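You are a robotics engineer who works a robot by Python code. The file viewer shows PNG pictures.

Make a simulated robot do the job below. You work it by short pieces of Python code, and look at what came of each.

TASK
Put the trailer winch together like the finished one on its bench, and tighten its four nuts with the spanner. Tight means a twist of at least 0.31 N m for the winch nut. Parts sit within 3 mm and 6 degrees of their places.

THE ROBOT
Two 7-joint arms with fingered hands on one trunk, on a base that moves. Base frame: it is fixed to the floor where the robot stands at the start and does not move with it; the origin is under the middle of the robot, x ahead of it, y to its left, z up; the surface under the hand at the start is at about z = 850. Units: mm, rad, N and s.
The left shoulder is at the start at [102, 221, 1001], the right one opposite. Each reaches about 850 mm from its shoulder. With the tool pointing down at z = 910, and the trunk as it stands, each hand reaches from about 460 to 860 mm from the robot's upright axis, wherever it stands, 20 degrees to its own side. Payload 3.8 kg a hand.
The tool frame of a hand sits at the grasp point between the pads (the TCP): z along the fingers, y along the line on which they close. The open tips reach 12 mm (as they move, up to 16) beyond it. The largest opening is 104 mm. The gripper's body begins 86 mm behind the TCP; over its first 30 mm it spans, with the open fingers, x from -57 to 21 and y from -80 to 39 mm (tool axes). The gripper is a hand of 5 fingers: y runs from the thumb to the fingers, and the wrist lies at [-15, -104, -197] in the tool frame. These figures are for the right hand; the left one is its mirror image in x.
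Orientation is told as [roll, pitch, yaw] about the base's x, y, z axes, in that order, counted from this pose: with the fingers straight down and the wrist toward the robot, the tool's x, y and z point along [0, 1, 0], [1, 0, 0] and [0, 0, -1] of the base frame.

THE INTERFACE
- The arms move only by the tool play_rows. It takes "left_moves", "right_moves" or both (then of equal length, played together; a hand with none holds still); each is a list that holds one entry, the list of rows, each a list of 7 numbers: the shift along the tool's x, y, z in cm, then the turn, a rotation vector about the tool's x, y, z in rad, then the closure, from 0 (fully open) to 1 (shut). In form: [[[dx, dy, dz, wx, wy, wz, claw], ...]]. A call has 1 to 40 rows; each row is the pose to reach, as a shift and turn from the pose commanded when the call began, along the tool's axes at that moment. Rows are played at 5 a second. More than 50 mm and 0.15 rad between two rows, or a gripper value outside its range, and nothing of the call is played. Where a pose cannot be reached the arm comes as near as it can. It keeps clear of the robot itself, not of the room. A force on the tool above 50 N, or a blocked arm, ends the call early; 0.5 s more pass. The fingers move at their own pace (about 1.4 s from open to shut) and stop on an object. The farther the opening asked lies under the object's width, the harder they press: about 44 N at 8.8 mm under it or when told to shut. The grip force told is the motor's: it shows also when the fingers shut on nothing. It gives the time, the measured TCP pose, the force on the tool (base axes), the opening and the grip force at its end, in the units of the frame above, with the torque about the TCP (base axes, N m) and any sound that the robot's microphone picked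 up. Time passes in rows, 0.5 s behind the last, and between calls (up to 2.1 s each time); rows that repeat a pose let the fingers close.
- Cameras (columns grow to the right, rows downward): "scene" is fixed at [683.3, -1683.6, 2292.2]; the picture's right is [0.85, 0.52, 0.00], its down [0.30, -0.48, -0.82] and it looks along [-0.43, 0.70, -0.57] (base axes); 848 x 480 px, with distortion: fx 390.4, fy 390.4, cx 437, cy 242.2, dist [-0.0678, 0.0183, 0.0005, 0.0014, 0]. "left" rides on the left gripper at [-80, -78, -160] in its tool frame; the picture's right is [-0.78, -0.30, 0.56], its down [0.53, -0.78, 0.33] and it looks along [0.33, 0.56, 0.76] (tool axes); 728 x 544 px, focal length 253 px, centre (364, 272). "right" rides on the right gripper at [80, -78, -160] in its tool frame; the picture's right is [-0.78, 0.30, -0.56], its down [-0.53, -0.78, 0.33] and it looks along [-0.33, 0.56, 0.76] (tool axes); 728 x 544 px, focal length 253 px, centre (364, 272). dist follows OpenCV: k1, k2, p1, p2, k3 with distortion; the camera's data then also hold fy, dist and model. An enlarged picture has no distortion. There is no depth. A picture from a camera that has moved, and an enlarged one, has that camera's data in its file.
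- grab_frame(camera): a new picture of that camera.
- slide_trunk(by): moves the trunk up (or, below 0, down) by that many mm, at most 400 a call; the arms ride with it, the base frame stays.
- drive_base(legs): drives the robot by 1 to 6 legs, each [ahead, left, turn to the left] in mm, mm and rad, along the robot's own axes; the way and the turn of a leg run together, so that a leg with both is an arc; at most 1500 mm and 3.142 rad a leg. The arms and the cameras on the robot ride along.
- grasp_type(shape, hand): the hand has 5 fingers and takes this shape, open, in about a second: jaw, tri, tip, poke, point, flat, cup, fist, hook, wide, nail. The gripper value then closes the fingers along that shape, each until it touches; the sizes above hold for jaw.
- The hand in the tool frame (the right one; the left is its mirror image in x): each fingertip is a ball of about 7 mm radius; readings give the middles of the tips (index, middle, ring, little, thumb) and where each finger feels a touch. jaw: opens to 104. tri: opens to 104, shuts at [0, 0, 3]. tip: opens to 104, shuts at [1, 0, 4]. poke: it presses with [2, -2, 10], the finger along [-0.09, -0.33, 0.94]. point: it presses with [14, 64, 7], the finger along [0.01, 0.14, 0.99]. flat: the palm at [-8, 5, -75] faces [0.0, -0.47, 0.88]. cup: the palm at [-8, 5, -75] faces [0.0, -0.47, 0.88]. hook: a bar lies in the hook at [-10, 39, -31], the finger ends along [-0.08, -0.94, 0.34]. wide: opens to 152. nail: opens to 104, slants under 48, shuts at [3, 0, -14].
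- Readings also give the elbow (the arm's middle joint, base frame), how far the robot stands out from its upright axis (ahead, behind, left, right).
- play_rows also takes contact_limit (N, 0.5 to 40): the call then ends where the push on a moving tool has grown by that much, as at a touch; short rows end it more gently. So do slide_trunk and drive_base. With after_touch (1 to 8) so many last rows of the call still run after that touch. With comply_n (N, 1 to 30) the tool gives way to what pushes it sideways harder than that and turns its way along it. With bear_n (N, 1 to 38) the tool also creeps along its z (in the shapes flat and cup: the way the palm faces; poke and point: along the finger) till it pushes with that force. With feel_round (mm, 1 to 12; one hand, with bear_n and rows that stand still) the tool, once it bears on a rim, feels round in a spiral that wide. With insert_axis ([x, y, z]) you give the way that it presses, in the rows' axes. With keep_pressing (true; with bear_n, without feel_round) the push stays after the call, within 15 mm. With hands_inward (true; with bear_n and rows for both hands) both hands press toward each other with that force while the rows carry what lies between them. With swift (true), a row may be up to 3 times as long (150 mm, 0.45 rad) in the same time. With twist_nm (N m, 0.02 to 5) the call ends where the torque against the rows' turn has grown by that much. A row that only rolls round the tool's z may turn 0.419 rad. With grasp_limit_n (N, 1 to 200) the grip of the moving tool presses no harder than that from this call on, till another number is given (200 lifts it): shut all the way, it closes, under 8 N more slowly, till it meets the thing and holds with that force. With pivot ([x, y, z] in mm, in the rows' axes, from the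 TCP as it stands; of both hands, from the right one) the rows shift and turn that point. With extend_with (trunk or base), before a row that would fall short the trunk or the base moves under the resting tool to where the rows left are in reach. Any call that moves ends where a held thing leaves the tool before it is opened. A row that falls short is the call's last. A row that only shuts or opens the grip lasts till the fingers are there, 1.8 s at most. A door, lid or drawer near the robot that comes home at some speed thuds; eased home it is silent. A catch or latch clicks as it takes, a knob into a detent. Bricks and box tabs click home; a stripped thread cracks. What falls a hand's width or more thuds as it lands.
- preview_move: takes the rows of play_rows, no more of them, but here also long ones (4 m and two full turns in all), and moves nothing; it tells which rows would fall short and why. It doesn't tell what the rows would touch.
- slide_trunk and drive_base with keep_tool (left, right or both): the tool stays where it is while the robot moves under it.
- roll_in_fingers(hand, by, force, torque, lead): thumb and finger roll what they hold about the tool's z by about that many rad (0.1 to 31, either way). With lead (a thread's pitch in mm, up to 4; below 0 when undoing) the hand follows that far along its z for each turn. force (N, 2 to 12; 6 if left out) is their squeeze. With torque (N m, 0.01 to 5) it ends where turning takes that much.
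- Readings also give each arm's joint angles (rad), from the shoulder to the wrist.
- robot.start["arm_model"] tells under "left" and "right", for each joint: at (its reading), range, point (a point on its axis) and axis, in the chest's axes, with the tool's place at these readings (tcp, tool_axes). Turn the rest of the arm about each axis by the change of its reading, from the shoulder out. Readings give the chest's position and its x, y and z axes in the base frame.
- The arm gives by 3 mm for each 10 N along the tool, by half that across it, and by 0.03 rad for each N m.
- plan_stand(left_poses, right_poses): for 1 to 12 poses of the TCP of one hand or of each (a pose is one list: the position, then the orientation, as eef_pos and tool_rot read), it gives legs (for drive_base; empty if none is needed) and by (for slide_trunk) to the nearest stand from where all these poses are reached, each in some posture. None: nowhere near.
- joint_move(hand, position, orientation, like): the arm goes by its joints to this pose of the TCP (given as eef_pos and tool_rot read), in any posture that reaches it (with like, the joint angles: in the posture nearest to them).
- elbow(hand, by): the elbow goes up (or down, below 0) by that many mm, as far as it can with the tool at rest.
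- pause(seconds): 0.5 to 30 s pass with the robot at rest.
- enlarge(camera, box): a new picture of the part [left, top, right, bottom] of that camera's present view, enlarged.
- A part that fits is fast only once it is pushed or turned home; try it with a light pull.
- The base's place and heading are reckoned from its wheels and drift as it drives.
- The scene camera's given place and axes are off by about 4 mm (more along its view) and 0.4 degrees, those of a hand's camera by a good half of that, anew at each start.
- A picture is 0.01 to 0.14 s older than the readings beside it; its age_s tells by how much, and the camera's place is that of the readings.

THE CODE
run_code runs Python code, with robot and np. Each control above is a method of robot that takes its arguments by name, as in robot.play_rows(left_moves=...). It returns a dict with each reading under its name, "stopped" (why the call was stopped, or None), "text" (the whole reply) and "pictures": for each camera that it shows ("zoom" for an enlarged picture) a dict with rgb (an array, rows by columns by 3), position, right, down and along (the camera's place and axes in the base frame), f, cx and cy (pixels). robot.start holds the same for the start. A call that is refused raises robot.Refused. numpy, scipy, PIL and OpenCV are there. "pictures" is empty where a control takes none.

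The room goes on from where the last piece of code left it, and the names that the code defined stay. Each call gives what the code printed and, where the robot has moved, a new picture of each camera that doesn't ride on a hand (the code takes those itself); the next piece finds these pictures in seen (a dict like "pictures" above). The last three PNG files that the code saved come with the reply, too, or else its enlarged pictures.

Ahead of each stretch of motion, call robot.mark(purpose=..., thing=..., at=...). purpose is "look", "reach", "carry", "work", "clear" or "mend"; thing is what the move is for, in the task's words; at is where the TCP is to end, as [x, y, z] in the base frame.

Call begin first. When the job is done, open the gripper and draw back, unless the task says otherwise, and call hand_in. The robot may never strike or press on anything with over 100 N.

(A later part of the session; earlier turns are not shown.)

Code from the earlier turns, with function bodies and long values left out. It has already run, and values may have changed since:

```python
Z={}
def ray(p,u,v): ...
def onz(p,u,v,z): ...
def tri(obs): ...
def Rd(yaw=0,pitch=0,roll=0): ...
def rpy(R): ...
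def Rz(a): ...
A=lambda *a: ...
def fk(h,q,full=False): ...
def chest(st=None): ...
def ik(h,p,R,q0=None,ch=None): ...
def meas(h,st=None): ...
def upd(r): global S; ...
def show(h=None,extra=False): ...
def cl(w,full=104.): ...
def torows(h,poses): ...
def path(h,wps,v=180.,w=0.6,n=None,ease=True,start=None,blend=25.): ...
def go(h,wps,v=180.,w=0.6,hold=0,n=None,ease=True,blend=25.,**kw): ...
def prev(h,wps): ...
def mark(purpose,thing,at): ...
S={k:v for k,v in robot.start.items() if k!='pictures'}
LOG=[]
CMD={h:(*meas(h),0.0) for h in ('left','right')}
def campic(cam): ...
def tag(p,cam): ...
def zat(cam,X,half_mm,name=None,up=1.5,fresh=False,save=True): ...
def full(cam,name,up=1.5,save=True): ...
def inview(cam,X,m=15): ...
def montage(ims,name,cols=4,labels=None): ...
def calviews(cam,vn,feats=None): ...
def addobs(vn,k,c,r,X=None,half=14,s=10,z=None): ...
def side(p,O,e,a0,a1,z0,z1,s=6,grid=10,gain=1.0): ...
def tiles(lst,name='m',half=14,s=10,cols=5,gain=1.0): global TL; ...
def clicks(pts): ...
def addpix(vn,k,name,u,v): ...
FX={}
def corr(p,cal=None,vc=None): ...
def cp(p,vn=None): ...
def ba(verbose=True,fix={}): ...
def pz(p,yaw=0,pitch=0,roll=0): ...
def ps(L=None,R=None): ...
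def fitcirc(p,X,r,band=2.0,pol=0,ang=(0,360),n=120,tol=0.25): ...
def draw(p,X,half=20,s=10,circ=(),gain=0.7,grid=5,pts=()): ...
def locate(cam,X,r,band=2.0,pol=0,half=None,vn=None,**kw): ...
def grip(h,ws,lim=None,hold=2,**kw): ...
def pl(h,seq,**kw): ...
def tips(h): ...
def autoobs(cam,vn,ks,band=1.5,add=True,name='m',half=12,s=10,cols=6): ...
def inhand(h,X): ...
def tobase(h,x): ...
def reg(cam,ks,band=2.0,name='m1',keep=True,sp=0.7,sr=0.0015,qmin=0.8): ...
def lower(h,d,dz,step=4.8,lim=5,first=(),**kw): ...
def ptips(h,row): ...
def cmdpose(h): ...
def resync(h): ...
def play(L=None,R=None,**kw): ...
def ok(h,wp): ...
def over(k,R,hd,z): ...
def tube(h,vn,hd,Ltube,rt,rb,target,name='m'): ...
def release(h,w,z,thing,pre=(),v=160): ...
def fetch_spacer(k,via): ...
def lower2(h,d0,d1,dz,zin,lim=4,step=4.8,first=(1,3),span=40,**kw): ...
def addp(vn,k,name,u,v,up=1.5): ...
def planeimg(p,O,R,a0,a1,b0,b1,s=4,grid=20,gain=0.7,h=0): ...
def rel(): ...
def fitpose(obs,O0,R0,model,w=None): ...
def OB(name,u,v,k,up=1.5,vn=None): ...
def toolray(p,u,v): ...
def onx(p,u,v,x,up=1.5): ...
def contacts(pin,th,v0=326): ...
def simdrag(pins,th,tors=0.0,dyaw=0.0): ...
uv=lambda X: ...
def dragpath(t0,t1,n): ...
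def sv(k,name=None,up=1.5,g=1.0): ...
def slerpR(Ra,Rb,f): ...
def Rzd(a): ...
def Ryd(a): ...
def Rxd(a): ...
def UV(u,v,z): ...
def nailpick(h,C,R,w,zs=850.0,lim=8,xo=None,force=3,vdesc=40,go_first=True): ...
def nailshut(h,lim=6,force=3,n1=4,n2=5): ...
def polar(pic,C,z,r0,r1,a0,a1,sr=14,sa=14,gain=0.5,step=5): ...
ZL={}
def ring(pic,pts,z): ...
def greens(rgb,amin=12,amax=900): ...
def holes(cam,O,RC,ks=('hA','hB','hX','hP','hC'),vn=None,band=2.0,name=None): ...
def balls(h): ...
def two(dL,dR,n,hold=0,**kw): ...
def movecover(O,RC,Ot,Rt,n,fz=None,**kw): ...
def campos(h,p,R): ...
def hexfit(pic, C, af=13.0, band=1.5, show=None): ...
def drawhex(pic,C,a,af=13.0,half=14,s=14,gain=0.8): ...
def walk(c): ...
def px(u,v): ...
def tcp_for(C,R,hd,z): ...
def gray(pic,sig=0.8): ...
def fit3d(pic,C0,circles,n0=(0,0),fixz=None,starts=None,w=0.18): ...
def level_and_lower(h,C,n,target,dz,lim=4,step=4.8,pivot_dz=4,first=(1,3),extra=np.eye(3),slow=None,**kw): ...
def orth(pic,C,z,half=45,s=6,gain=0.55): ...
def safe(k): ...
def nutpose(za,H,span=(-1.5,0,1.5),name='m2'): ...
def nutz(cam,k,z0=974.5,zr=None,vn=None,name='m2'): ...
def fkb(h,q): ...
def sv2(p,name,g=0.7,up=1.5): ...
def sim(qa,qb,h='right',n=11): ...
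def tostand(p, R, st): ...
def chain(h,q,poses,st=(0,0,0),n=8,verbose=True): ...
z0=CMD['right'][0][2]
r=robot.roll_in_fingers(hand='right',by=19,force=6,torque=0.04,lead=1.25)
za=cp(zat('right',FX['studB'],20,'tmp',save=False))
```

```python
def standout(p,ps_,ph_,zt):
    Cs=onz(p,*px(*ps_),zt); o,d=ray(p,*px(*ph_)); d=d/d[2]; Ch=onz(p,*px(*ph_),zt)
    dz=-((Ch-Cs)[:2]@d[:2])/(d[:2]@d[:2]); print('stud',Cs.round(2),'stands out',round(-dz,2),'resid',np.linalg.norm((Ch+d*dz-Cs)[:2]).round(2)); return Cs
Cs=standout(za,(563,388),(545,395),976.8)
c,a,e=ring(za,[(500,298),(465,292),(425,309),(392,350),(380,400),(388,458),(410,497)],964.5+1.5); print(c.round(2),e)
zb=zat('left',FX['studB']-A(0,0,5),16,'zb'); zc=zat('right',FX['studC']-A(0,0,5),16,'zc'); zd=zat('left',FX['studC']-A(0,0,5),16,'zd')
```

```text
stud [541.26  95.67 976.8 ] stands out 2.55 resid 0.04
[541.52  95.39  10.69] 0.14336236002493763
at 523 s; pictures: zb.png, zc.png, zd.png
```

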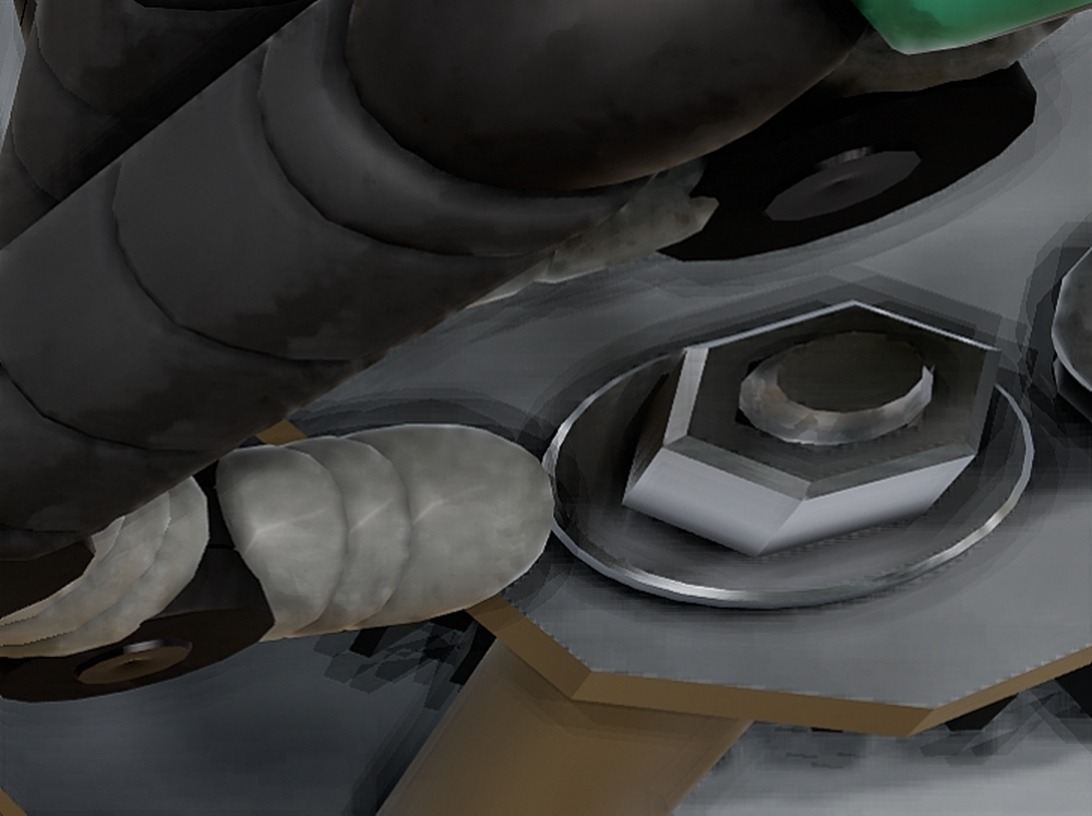

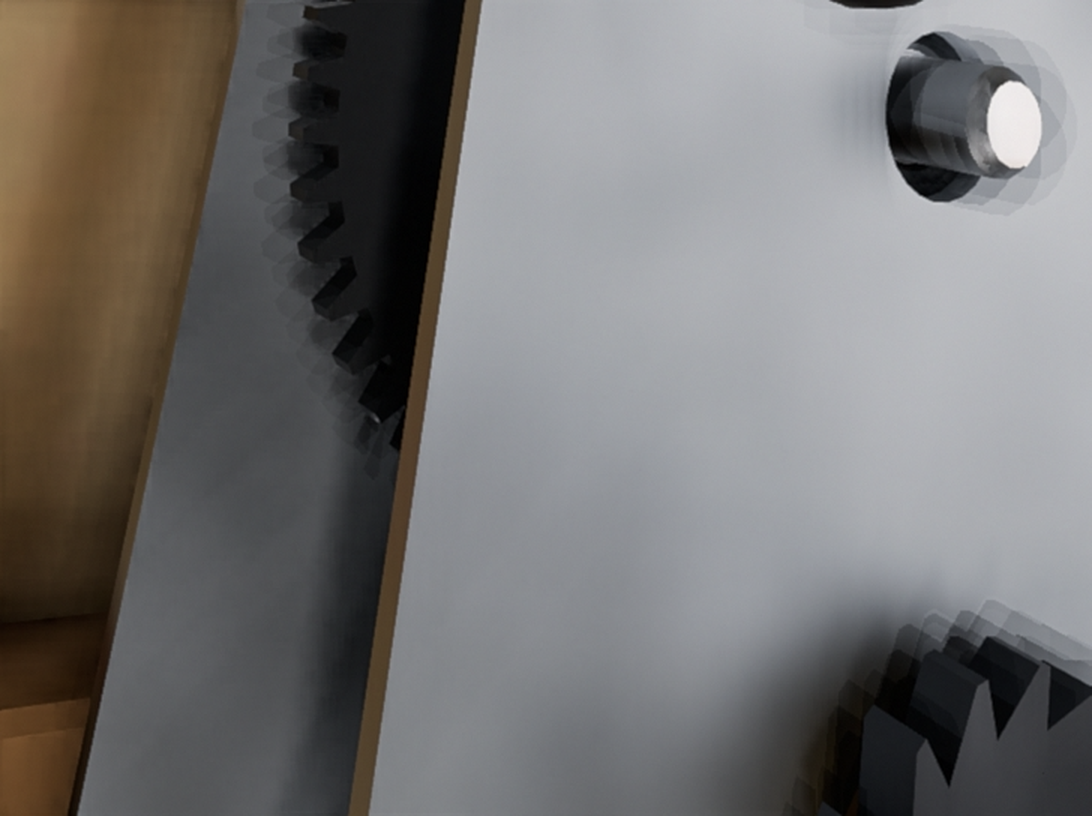

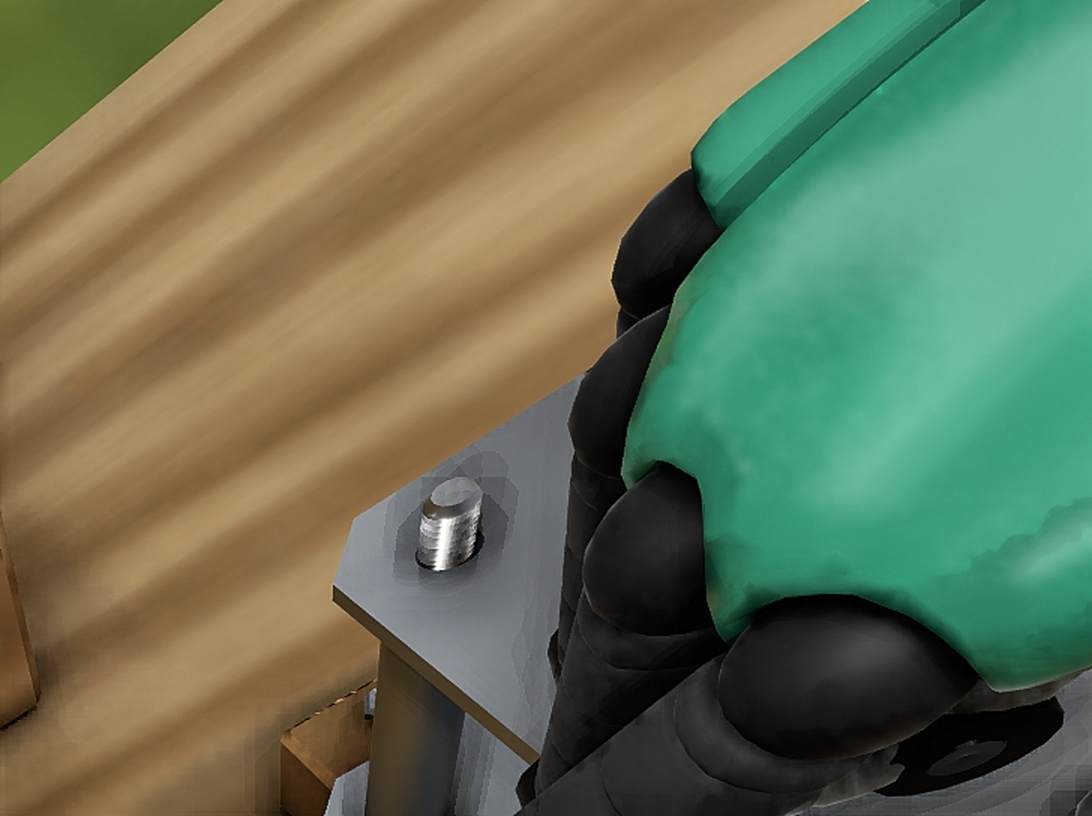

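```python
standout(zb,(851,372),(834,394),976.8)
r=robot.roll_in_fingers(hand='right',by=4,force=6,torque=0.04,lead=1.25); upd(r)
print([l for l in r['text'].split('\n') if not l.startswith(('left','right','chest','robot','trunk','stands'))]); resync('right'); show('right')
za=cp(zat('right',FX['studB'],20,'tmp',save=False)); sv2(za,'za',0.7); zb=zat('left',FX['studB']-A(0,0,5),16,'zb')
```

```text
stud [537.22  94.43 976.8 ] stands out 2.43 resid 0.01
['time: 539.9', 'fingers rolled: 3.962', 'strokes: 7']
right pos [542.1, 96.4, 958.9] rpy [ 0.1  0.1 85. ] F [0.5, -0.5, 0.2] T [-0.05, -0.02, 0.04] w 16.6 gf 0.0 q [1.56, 0.223, -1.438, 1.178, 1.782, -1.077, -0.627]
   | left_mean force: [-0.04, 0.0, 0.22]
   | right_mean force: [0.79, 0.39, 0.68]
   | fingers rolled: 3.962
   | strokes: 7
at 540 s; pictures: scene, za.png, zb.png
```

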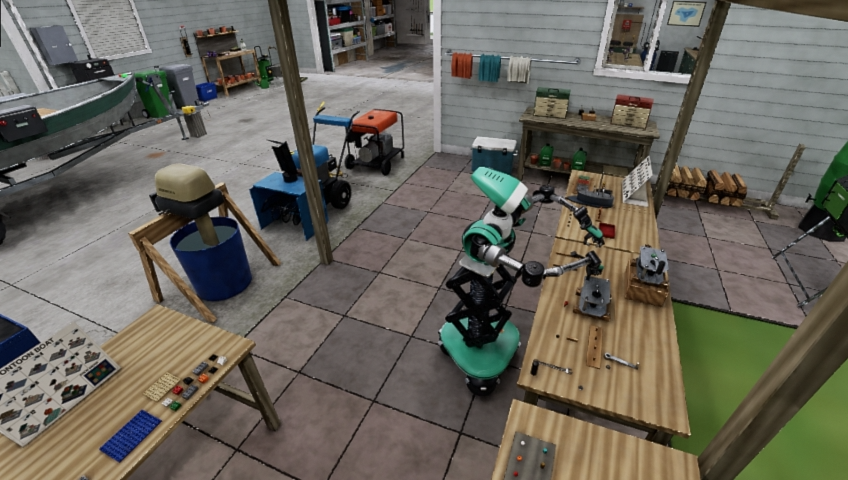

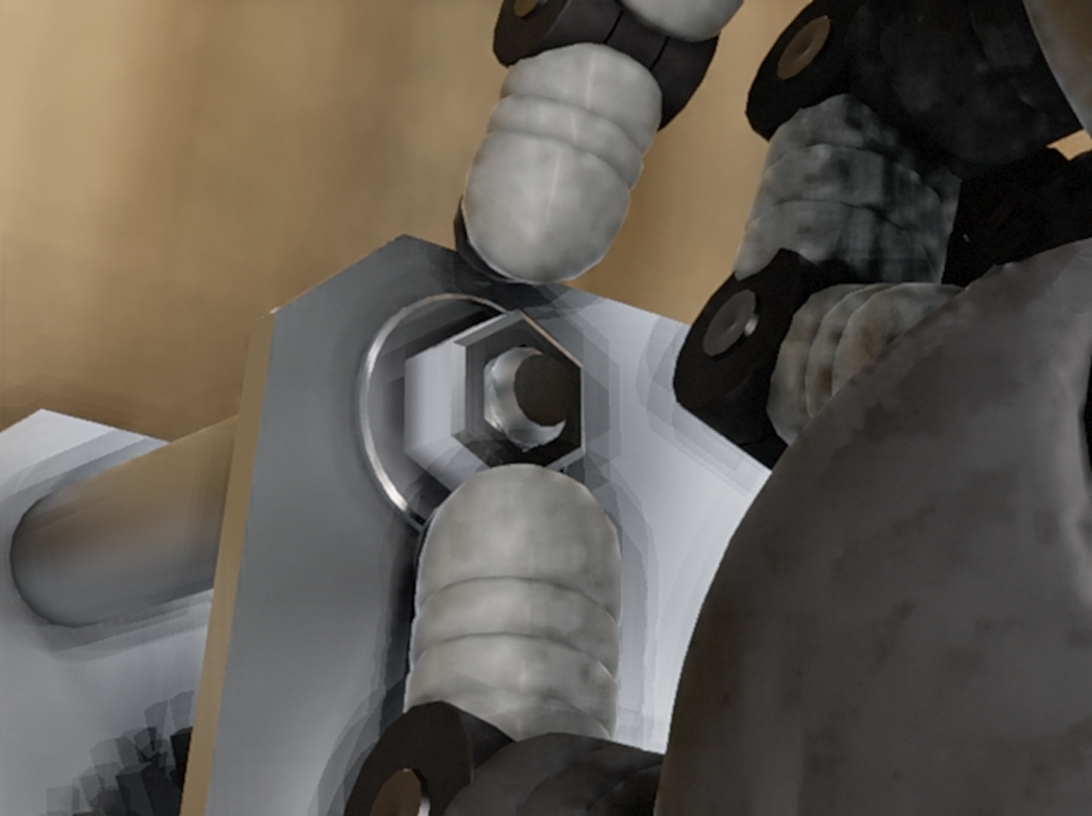

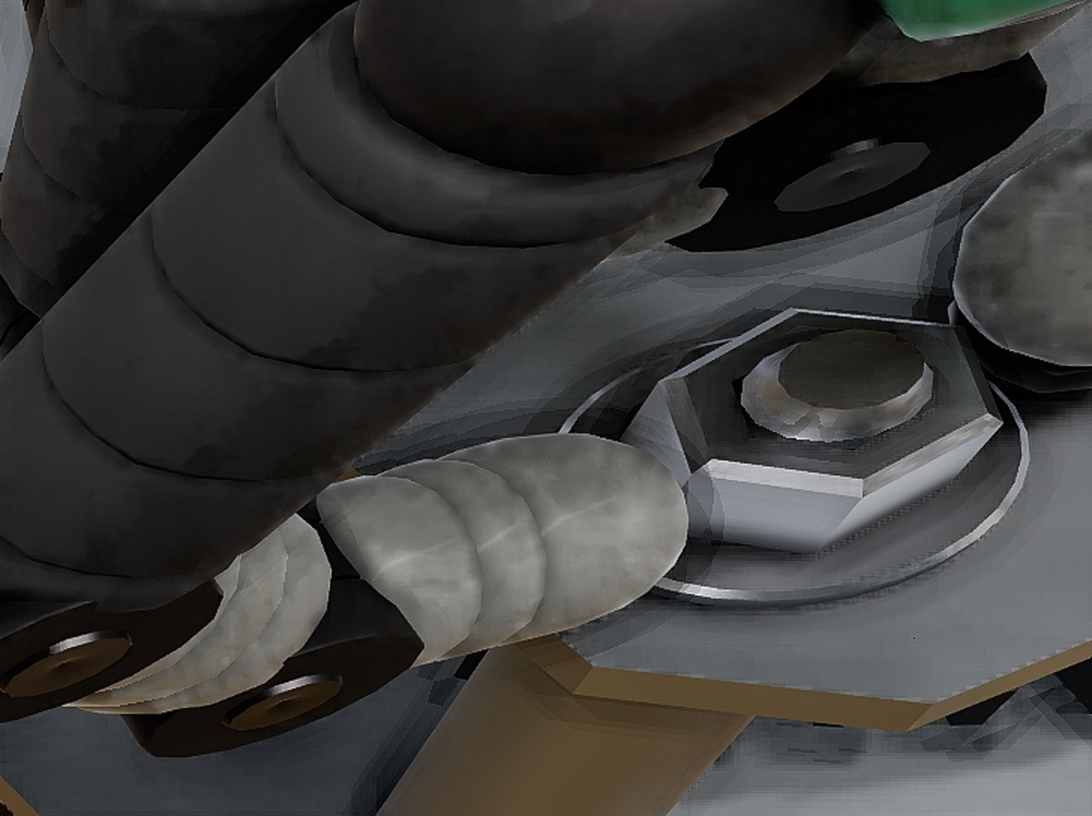

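```python
cc,CC=chest()
qL=np.array(S['left_joint angles']); qR=np.array(S['right_joint angles'])
for roll in (0,15):
  q1=chain('left',qL,[('pawl pick',A(479,-38.5,845),Rd(17,0,roll)),('up',A(470,-30,1020),Rd(-60,0,roll)),('up2',A(490,-20,1020),Rd(-148,0,roll))])
  for st in [(119,-40,0),(125,-55,0),(130,-70,-5)]:
    print(roll,st); chain('left',q1,[('above',A(645.6,-64.8,1020),Rd(-148,0,roll)),('pawl place',A(645.6,-64.8,957),Rd(-148,0,roll))],st)
zpw=ZL['pawl']; zpw=Z[zpw] if isinstance(zpw,str) else zpw
zp2=zat('right',A(478,-50,860),36,'tmp',save=False)
montage([orth(zpw,A(478,-48,0),865,half=30,s=9,gain=0.7),orth(zp2,A(478,-48,0),865,half=30,s=9,gain=0.7)],'m1')
```

```text
pawl pick    [ 1.31  0.26 -1.58  1.71  0.57 -1.64  1.75] err 0.0 0.0 worst 0.0
up           [ 1.55  0.6  -1.31  1.86  1.4  -1.15  0.2 ] err 0.0 0.0 worst 0.0
up2          [ 1.58  0.11 -1.21  0.93  1.94 -1.89 -1.64] err 0.0 0.0 worst 0.0
0 (119, -40, 0)
above        [ 1.67 -0.11 -1.24  0.46  1.89 -1.96 -1.88] err 0.0 0.0 worst 0.0
pawl place   [ 1.57 -0.09 -1.28  0.48  1.85 -1.87 -1.93] err 0.0 0.0 worst 0.0
0 (125, -55, 0)
above        [ 1.64  0.01 -1.23  0.65  1.9  -1.95 -1.8 ] err 0.0 0.0 worst 0.0
pawl place   [ 1.54  0.02 -1.27  0.66  1.86 -1.86 -1.86] err 0.0 0.0 worst 0.0
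0 (130, -70, -5)
above        [ 1.57  0.26 -1.19  0.95  1.94 -1.92 -1.67] err 0.0 0.0 worst 0.0
pawl place   [ 1.48  0.27 -1.23  0.96  1.89 -1.84 -1.73] err 0.0 0.0 worst 0.0
pawl pick    [ 1.36  0.08 -1.63  1.5   0.65 -1.8   1.61] err 0.0 0.0 worst 0.0
up           [ 1.64  0.58 -1.41  1.98  1.14 -1.18  0.32] err 0.0 0.0 worst 0.0
up2          [ 1.52  0.32 -1.19  1.23  1.99 -1.66 -1.71] err 0.0 0.0 worst 0.0
15 (119, -40, 0)
above        [ 1.57  0.19 -1.21  0.96  1.98 -1.72 -1.83] err 0.0 0.0 worst 0.0
pawl place   [ 1.48  0.21 -1.25  0.96  1.93 -1.64 -1.9 ] err 0.0 0.0 worst 0.0
15 (125, -55, 0)
above        [ 1.56  0.26 -1.2   1.04  1.98 -1.72 -1.81] err 0.0 0.0 worst 0.0
pawl place   [ 1.46  0.27 -1.24  1.04  1.94 -1.64 -1.88] err 0.0 0.0 worst 0.0
15 (130, -70, -5)
above        [ 1.51  0.47 -1.17  1.23  2.   -1.7  -1.74] err 0.0 0.0 worst 0.0
pawl place   [ 1.42  0.48 -1.21  1.24  1.95 -1.62 -1.82] err 0.0 0.0 worst 0.0
at 540 s; pictures: m1.png
```

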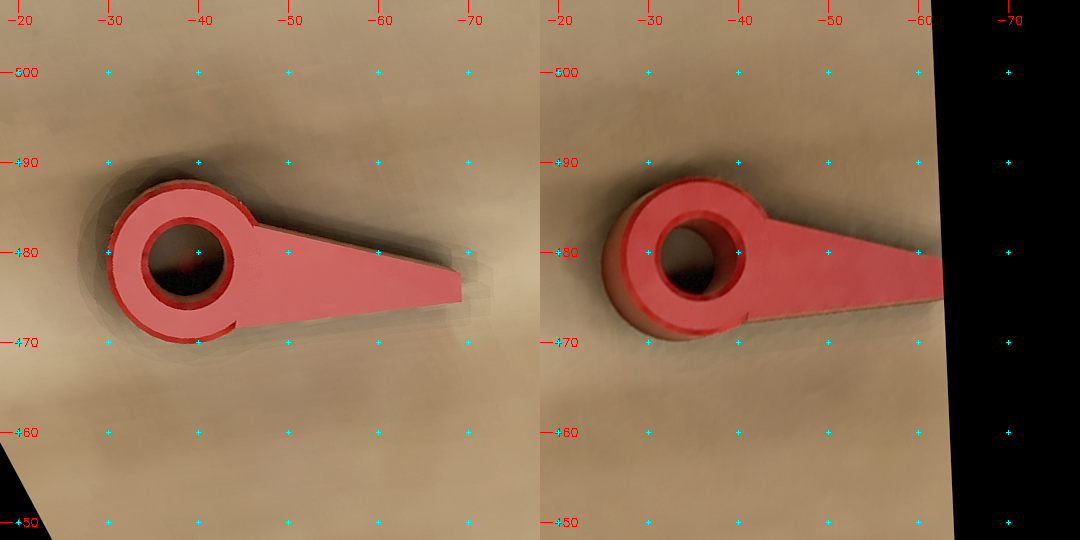

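```python
RPw=Rd(15,0,10); RCp=Rd(60)
# TCP that puts the middle of the two nail balls at a given point
def tcpball(h,X,R): return np.array(X,float)-R@A(-2.3 if h=='left' else 2.6,-0.6,-13.8)
TPw=tcpball('left',A(479.2,-38,857.5),RPw); TCp=tcpball('right',A(510.4,-290.5,857.3),RCp); print(TPw,TCp)
pR,RR,cR=CMD['right']; pL,RL,cL=CMD['left']
wr=[(pR+A(0,0,35),RR,cl(24)),(A(525,-60,1015),Rd(72),cl(24)),(TCp+A(0,15,80),RCp,cl(24)),(TCp+A(0,0,22),RCp,cl(24))]
wl=[(A(465,110,1010),Rd(15,0,5),cl(28)),(TPw+A(-12,10,100),RPw,cl(28)),(TPw+A(0,0,22),RPw,cl(28))]
if ok('right',wr) and ok('left',wl):
    mark('reach','pawl',TPw)
    sr=path('right',wr,n=19)+[wr[-1]]*2; sl=[(pL,RL,cL)]*3+path('left',wl,n=18)
    r=play(L=sl,R=sr); show('left'); show('right')
za=cp(zat('left',A(478,-48,862),32,'za')); zb=cp(zat('right',A(510.4,-290.5,860),20,'zb'))
Cp,rp,qp=fitcirc(za,A(479,-38.5,865),5.1,2.0); Cc,rc,qc=fitcirc(zb,A(510.4,-290.5,864.8),6.2,2.0); print(Cp.round(2),rp,qp,Cc.round(2),rc,qc)
montage([draw(za,Cp,34,8,[(Cp,rp)]),draw(zb,Cc,17,16,[(Cc,rc)])],'m2')
```

```text
[478.573 -33.342 844.309] [ 512.952 -291.28   843.5  ]
left pos [480.6, -34.7, 867.4] rpy [ 9.6  0.2 15.1] F [0.2, 0.0, -0.5] T [-0.01, 0.03, -0.01] w 28.5 gf 0.0 q [1.468, 0.173, -1.67, 1.635, 0.74, -1.712, 1.684]
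   | left joints allow a turn about the tool's z of: [2.967, -1.396]
   | right joints allow a turn about the tool's z of: [3.491, -2.269]
right pos [512.9, -290.4, 865.5] rpy [-0.1 -0.2 60. ] F [0.5, 0.0, -0.2] T [-0.02, 0.02, -0.04] w 24.3 gf 0.1 q [1.299, 1.208, -1.408, 1.593, 1.922, -0.899, -0.874]
   | left joints allow a turn about the tool's z of: [2.967, -1.396]
   | right joints allow a turn about the tool's z of: [3.491, -2.269]
[478.4  -39.76 865.  ] 4.33482204224498 0.9333333333333333 [ 509.68 -290.01  864.8 ] 6.3478730598231 0.775
at 545 s; pictures: scene, za.png, zb.png, m2.png
```

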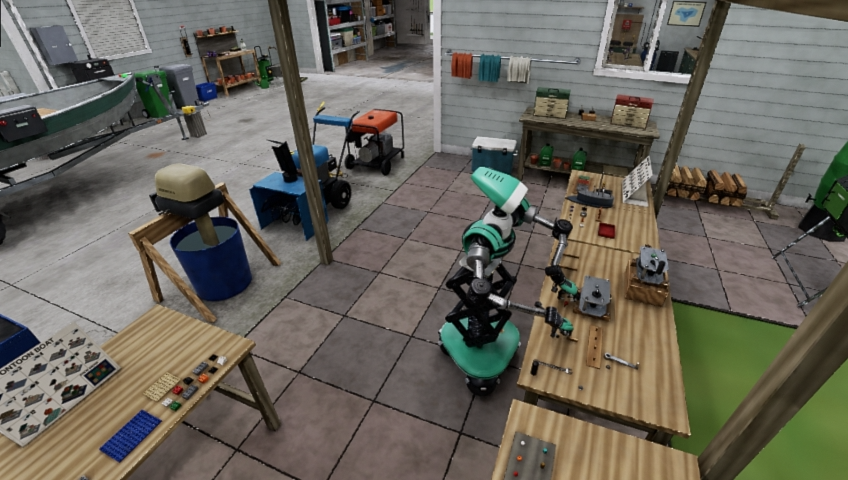

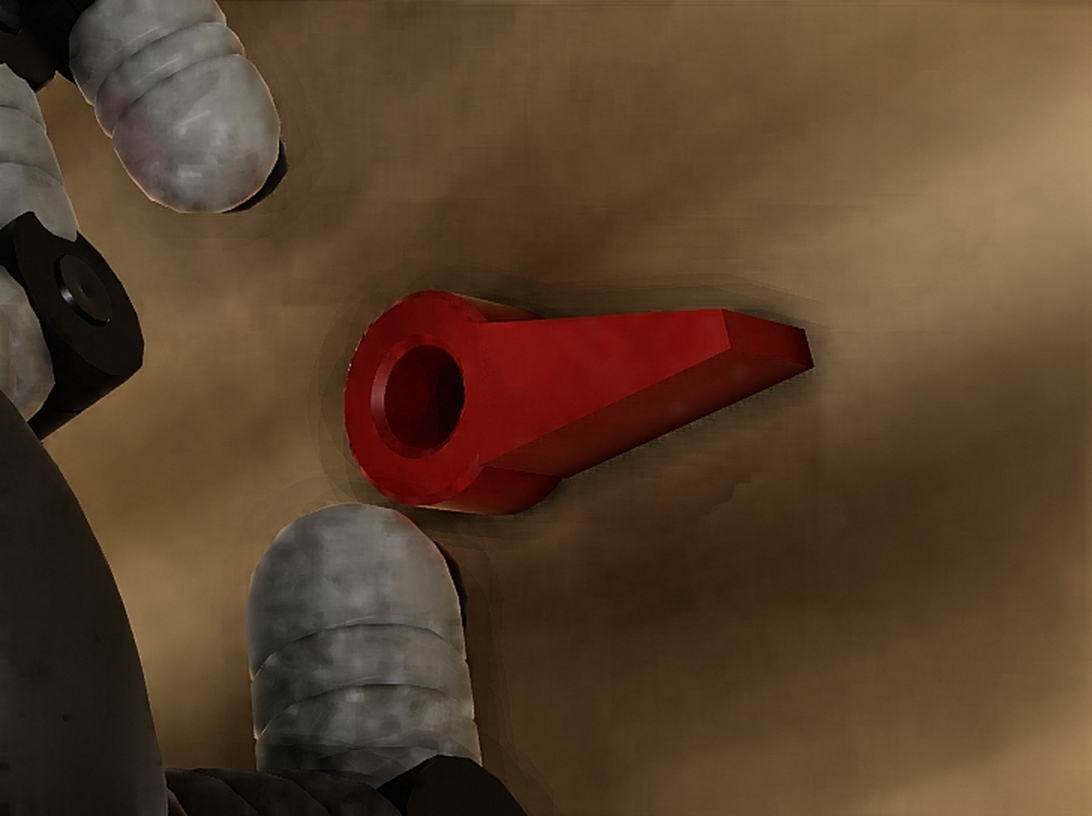

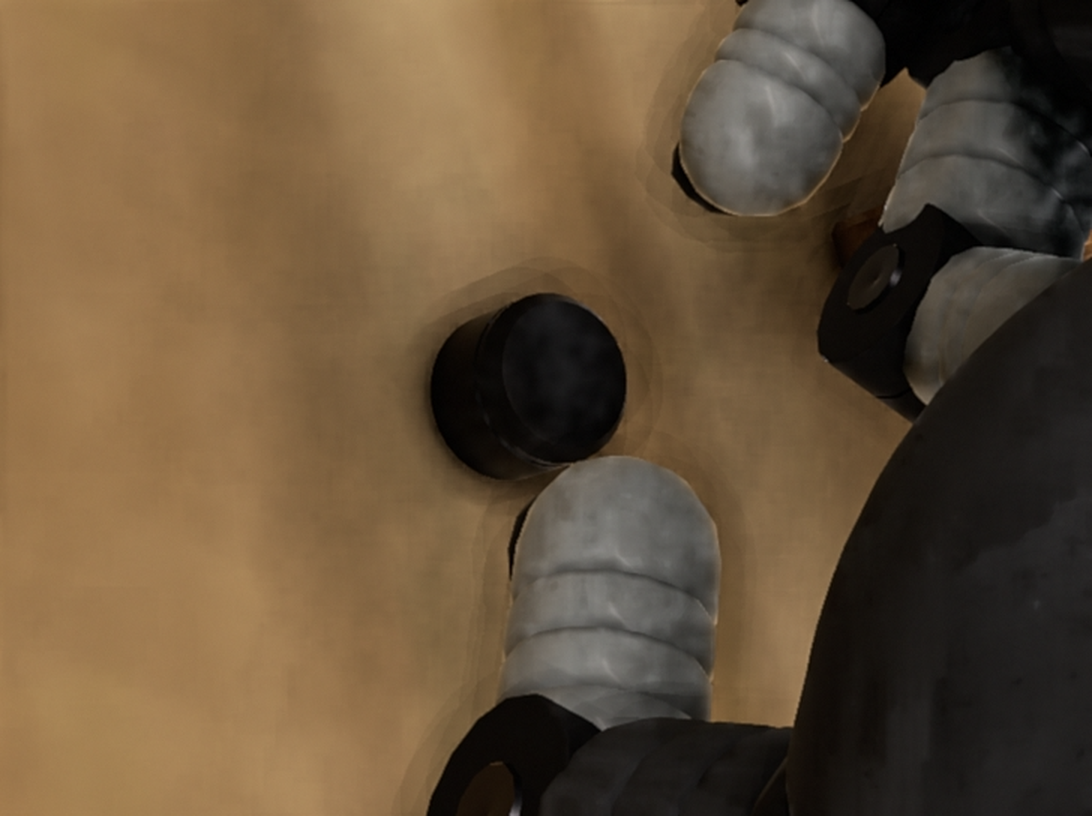

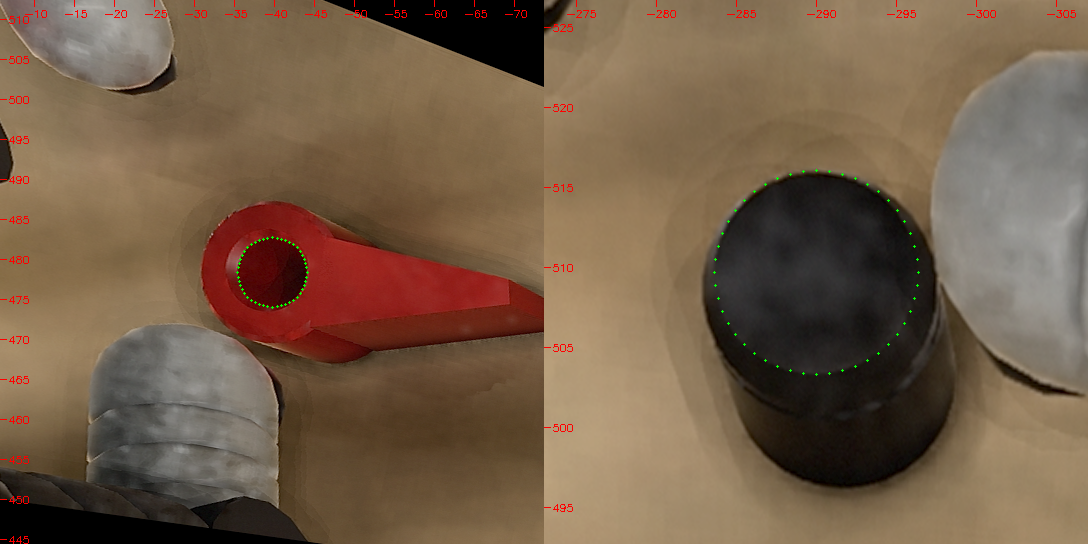

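```python
TL1=TPw+A(-1.8,0.2,0); TR1=TCp+A(-0.65,-0.4,0.3)
cLo,cRo=CMD['left'][2],CMD['right'][2]
mark('reach','pawl',TL1)
dz=(18,11,4.5,1,0)
r=play(L=[(TL1+A(0,0,k),RPw,cLo) for k in dz]+[(TL1,RPw,1.0)]*10,R=[(TR1+A(0,0,k),RCp,cRo) for k in dz]+[(TR1,RCp,1.0)]*10,grasp_limit_n=7); show('left'); show('right'); tips('left'); tips('right')
mark('carry','pawl',TL1+A(0,0,30))
dz=(2,7,14,21,27,30)
r=play(L=[(TL1+A(0,0,k),RPw,1.0) for k in dz],R=[(TR1+A(0,0,k),RCp,1.0) for k in dz]); show('left'); show('right')
za=cp(zat('left',tobase('left',A(-8,0,-18)),32,'za')); zb=cp(zat('right',tobase('right',A(2.6,0,-16)),20,'zb'))
```

```text
left pos [477.7, -34.2, 845.2] rpy [ 9.6  0.1 15.2] F [0.0, 1.1, 0.8] T [0.03, -0.02, -0.01] w 12.1 gf 7.3 q [1.447, 0.166, -1.709, 1.616, 0.719, -1.679, 1.71]
   | left_mean force: [-0.21, 0.09, 0.56]
   | left_touch: [[-2.9, 7.9, -11.8], -, -, -, [-3.2, -9.6, -13.4]]
   | right_mean force: [0.03, 0.22, 0.12]
   | right_touch: [[1.8, 6.2, -11.8], -, -, -, [1.7, -8.9, -13.9]]
   | left joints allow a turn about the tool's z of: [2.967, -1.396]
   | right joints allow a turn about the tool's z of: [3.491, -2.269]
right pos [511.6, -290.5, 843.5] rpy [-0.1 -0.2 60. ] F [0.3, 0.7, -0.9] T [-0.02, 0.0, 0.01] w 9.3 gf 7.1 q [1.257, 1.192, -1.415, 1.569, 1.923, -0.86, -0.908]
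   | left_mean force: [-0.21, 0.09, 0.56]
   | left_touch: [[-2.9, 7.9, -11.8], -, -, -, [-3.2, -9.6, -13.4]]
   | right_mean force: [0.03, 0.22, 0.12]
   | right_touch: [[1.8, 6.2, -11.8], -, -, -, [1.7, -8.9, -13.9]]
   | left joints allow a turn about the tool's z of: [2.967, -1.396]
   | right joints allow a turn about the tool's z of: [3.491, -2.269]
left tips [[-4.4, 13.2, -12.7], [9.0, -2.4, -58.1], [24.7, -5.9, -64.6], [37.4, -6.7, -69.8], [-2.5, -15.4, -14.4]]
right tips [[3.2, 10.9, -13.3], [-7.6, -2.6, -58.7], [-26.1, -5.4, -65.7], [-36.6, -5.1, -71.5], [3.0, -14.3, -14.7]]
left pos [477.0, -34.2, 875.7] rpy [ 9.6  0.1 15.1] F [0.5, 0.6, -0.4] T [0.02, 0.01, 0.02] w 12.0 gf 6.8 q [1.48, 0.178, -1.662, 1.653, 0.75, -1.728, 1.688]
   | left_touch: [[-3.8, 8.3, -13.5], -, -, -, [-3.1, -10.2, -14.1]]
   | right_touch: [[2.1, 5.0, -12.2], -, -, -, [1.5, -7.8, -14.0]]
   | left joints allow a turn about the tool's z of: [3.142, -1.396]
   | right joints allow a turn about the tool's z of: [3.491, -2.269]
right pos [511.8, -291.5, 873.5] rpy [-0.2 -0.2 60. ] F [-0.1, -0.3, -0.3] T [0.0, 0.01, -0.01] w 9.3 gf 7.3 q [1.295, 1.218, -1.384, 1.607, 1.913, -0.918, -0.86]
   | left_touch: [[-3.8, 8.3, -13.5], -, -, -, [-3.1, -10.2, -14.1]]
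   | right_touch: [[2.1, 5.0, -12.2], -, -, -, [1.5, -7.8, -14.0]]
   | left joints allow a turn about the tool's z of: [3.142, -1.396]
   | right joints allow a turn about the tool's z of: [3.491, -2.269]
at 550 s; pictures: scene, za.png, zb.png
```

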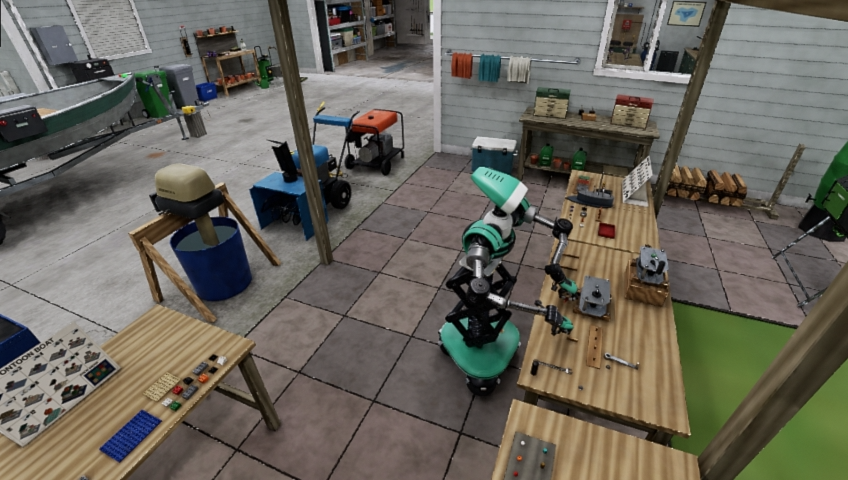

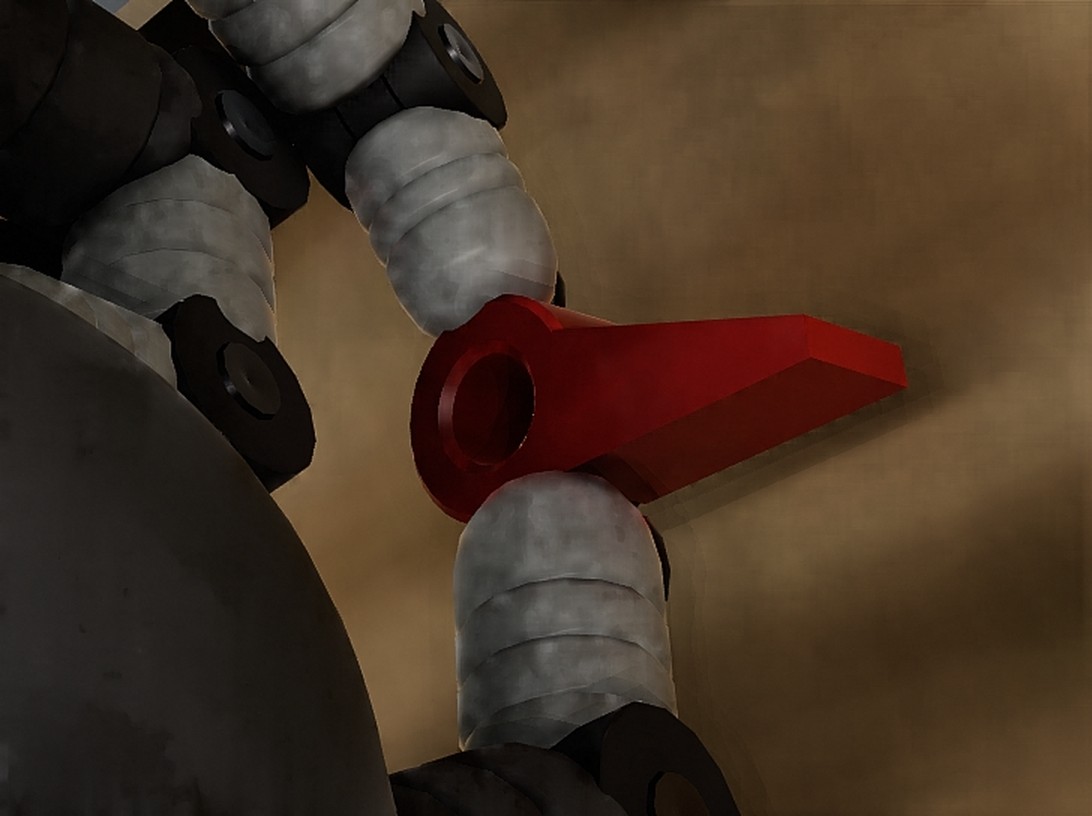

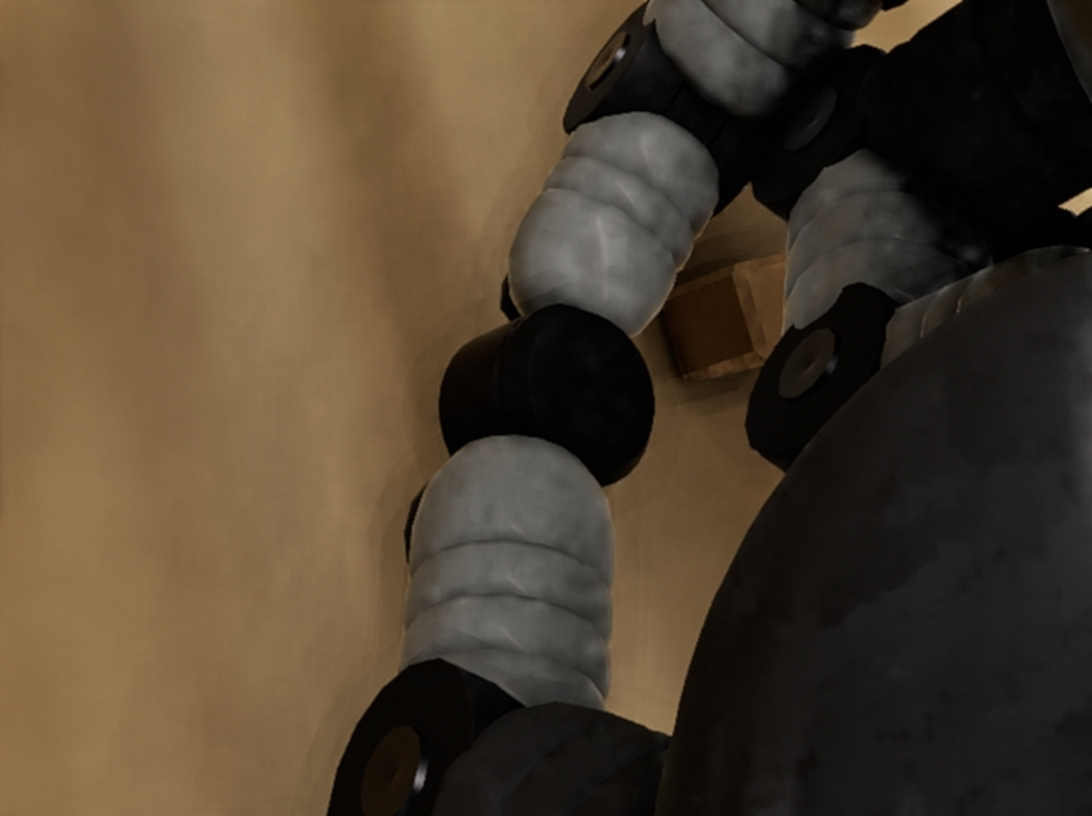

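```python
DRV=A(115,-55,0)
RPl=Rd(-150,0,10)
pL=CMD['left'][0]; pR=CMD['right'][0]
TLa=tcpball('left',A(645.6,-64.8,1034),RPl)-DRV
wl=[(pL+A(-8,0,85),Rd(-5,0,10),1.0),(A(480,-22,1015),Rd(-75,0,10),1.0),(TLa,RPl,1.0)]
wr=[(pR+A(0,5,60),RCp,1.0),(A(505,-240,1000),RCp,1.0)]
if ok('left',wl) and ok('right',wr):
    mark('carry','pawl',TLa+DRV)
    sl=path('left',wl,n=32); sr=path('right',wr,n=32)
    r=play(L=sl,R=sr); show('left'); show('right')
    print(S['stands out'],S['robot x, y, heading'],S['chest position'])
full('left','left'); full('right','right')
```

```text
left pos [533.3, -14.4, 1022.0] rpy [  10.2   -0.3 -150. ] F [-0.2, 1.1, -0.1] T [-0.02, 0.02, -0.02] w 12.1 gf 6.9 q [1.637, 0.113, -1.271, 0.78, 2.009, -1.815, -1.892]
   | left_touch: [[-2.6, 8.3, -11.9], -, -, -, [-3.6, -10.0, -13.9]]
   | right_touch: [[2.0, 6.2, -11.9], -, -, -, [2.3, -8.8, -13.6]]
   | left joints allow a turn about the tool's z of: [0.524, -4.887]
   | right joints allow a turn about the tool's z of: [3.491, -2.443]
right pos [504.2, -240.0, 1000.4] rpy [-0.1 -0.2 60. ] F [0.0, -0.6, 0.8] T [-0.02, -0.02, 0.02] w 9.3 gf 6.8 q [1.522, 1.21, -1.314, 1.772, 1.859, -1.119, -0.552]
   | left_touch: [[-2.6, 8.3, -11.9], -, -, -, [-3.6, -10.0, -13.9]]
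   | right_touch: [[2.0, 6.2, -11.9], -, -, -, [2.3, -8.8, -13.6]]
   | left joints allow a turn about the tool's z of: [0.524, -4.887]
   | right joints allow a turn about the tool's z of: [3.491, -2.443]
[676.0, 316.0, 302.0, 553.0] [4.2, 2.3, -0.001] [1.5, -0.6, 1178.0]
at 557 s; pictures: scene, left.png, right.png
```

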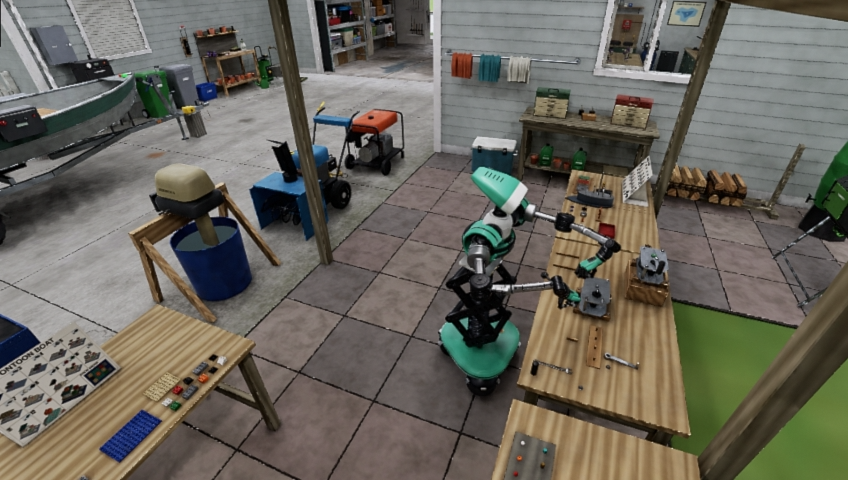

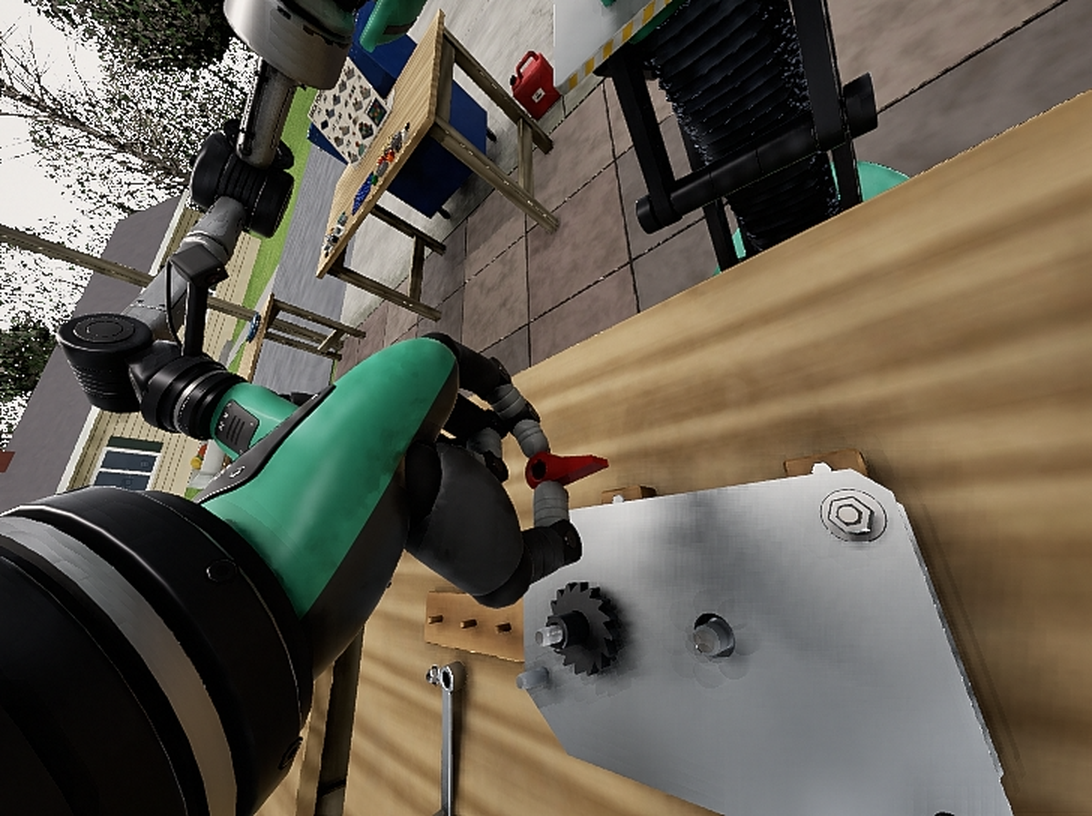

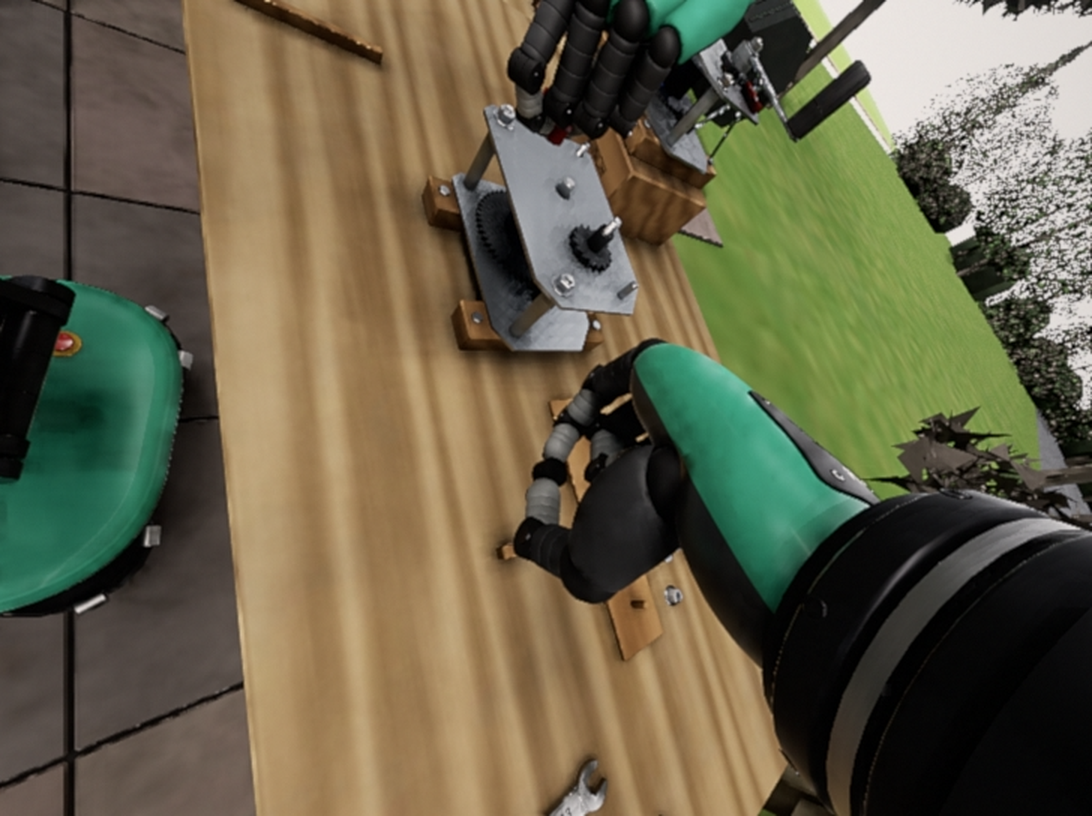

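```python
X,res=tri([(Z['left'],*px(858,102)),(Z['right'],*px(42,293))]); print(X.round(0),res, 'u after', uv(X+DRV+A(22,0,0)).round(0))
if uv(X+DRV+A(22,0,0))[0]<322:
    mark('carry','pawl',CMD['left'][0]+DRV)
    r=robot.drive_base(legs=[[115,-55,0]]); upd(r); print(r['stopped'],S['robot x, y, heading'])
    for h in ('left','right'):
        p,R=meas(h); print(h,p,CMD[h][0]); resync(h); print(CMD[h][0].round(1),np.degrees(rpy(CMD[h][1])).round(1))
    show('left')
    full('left','left'); full('right','right')
```

```text
[152.  68. 694.] [82.28 82.28] u after [287. -38.]
None [117.7, -52.9, -0.005]
left [ 648.5  -70.7 1021.5] [ 532.411  -14.137 1020.809]
[ 647.8  -69.  1021.6] [  10.2   -0.2 -149.8]
right [ 620.  -294.   999.5] [ 505. -240. 1000.]
[ 619.8 -294.4 1000. ] [-0.  -0.1 60. ]
left pos [648.5, -70.7, 1021.5] rpy [  10.1   -0.3 -149.8] F [-0.7, -1.0, -0.6] T [0.01, 0.03, 0.01] w 12.1 gf 6.8 q [1.635, 0.113, -1.271, 0.782, 2.007, -1.813, -1.888]
   | left_touch: [[-2.7, 7.7, -11.8], -, -, -, [-2.3, -10.1, -13.3]]
   | right_touch: [[2.3, 6.6, -12.4], -, -, -, [2.1, -8.4, -14.6]]
at 559 s; pictures: scene, left.png, right.png
```

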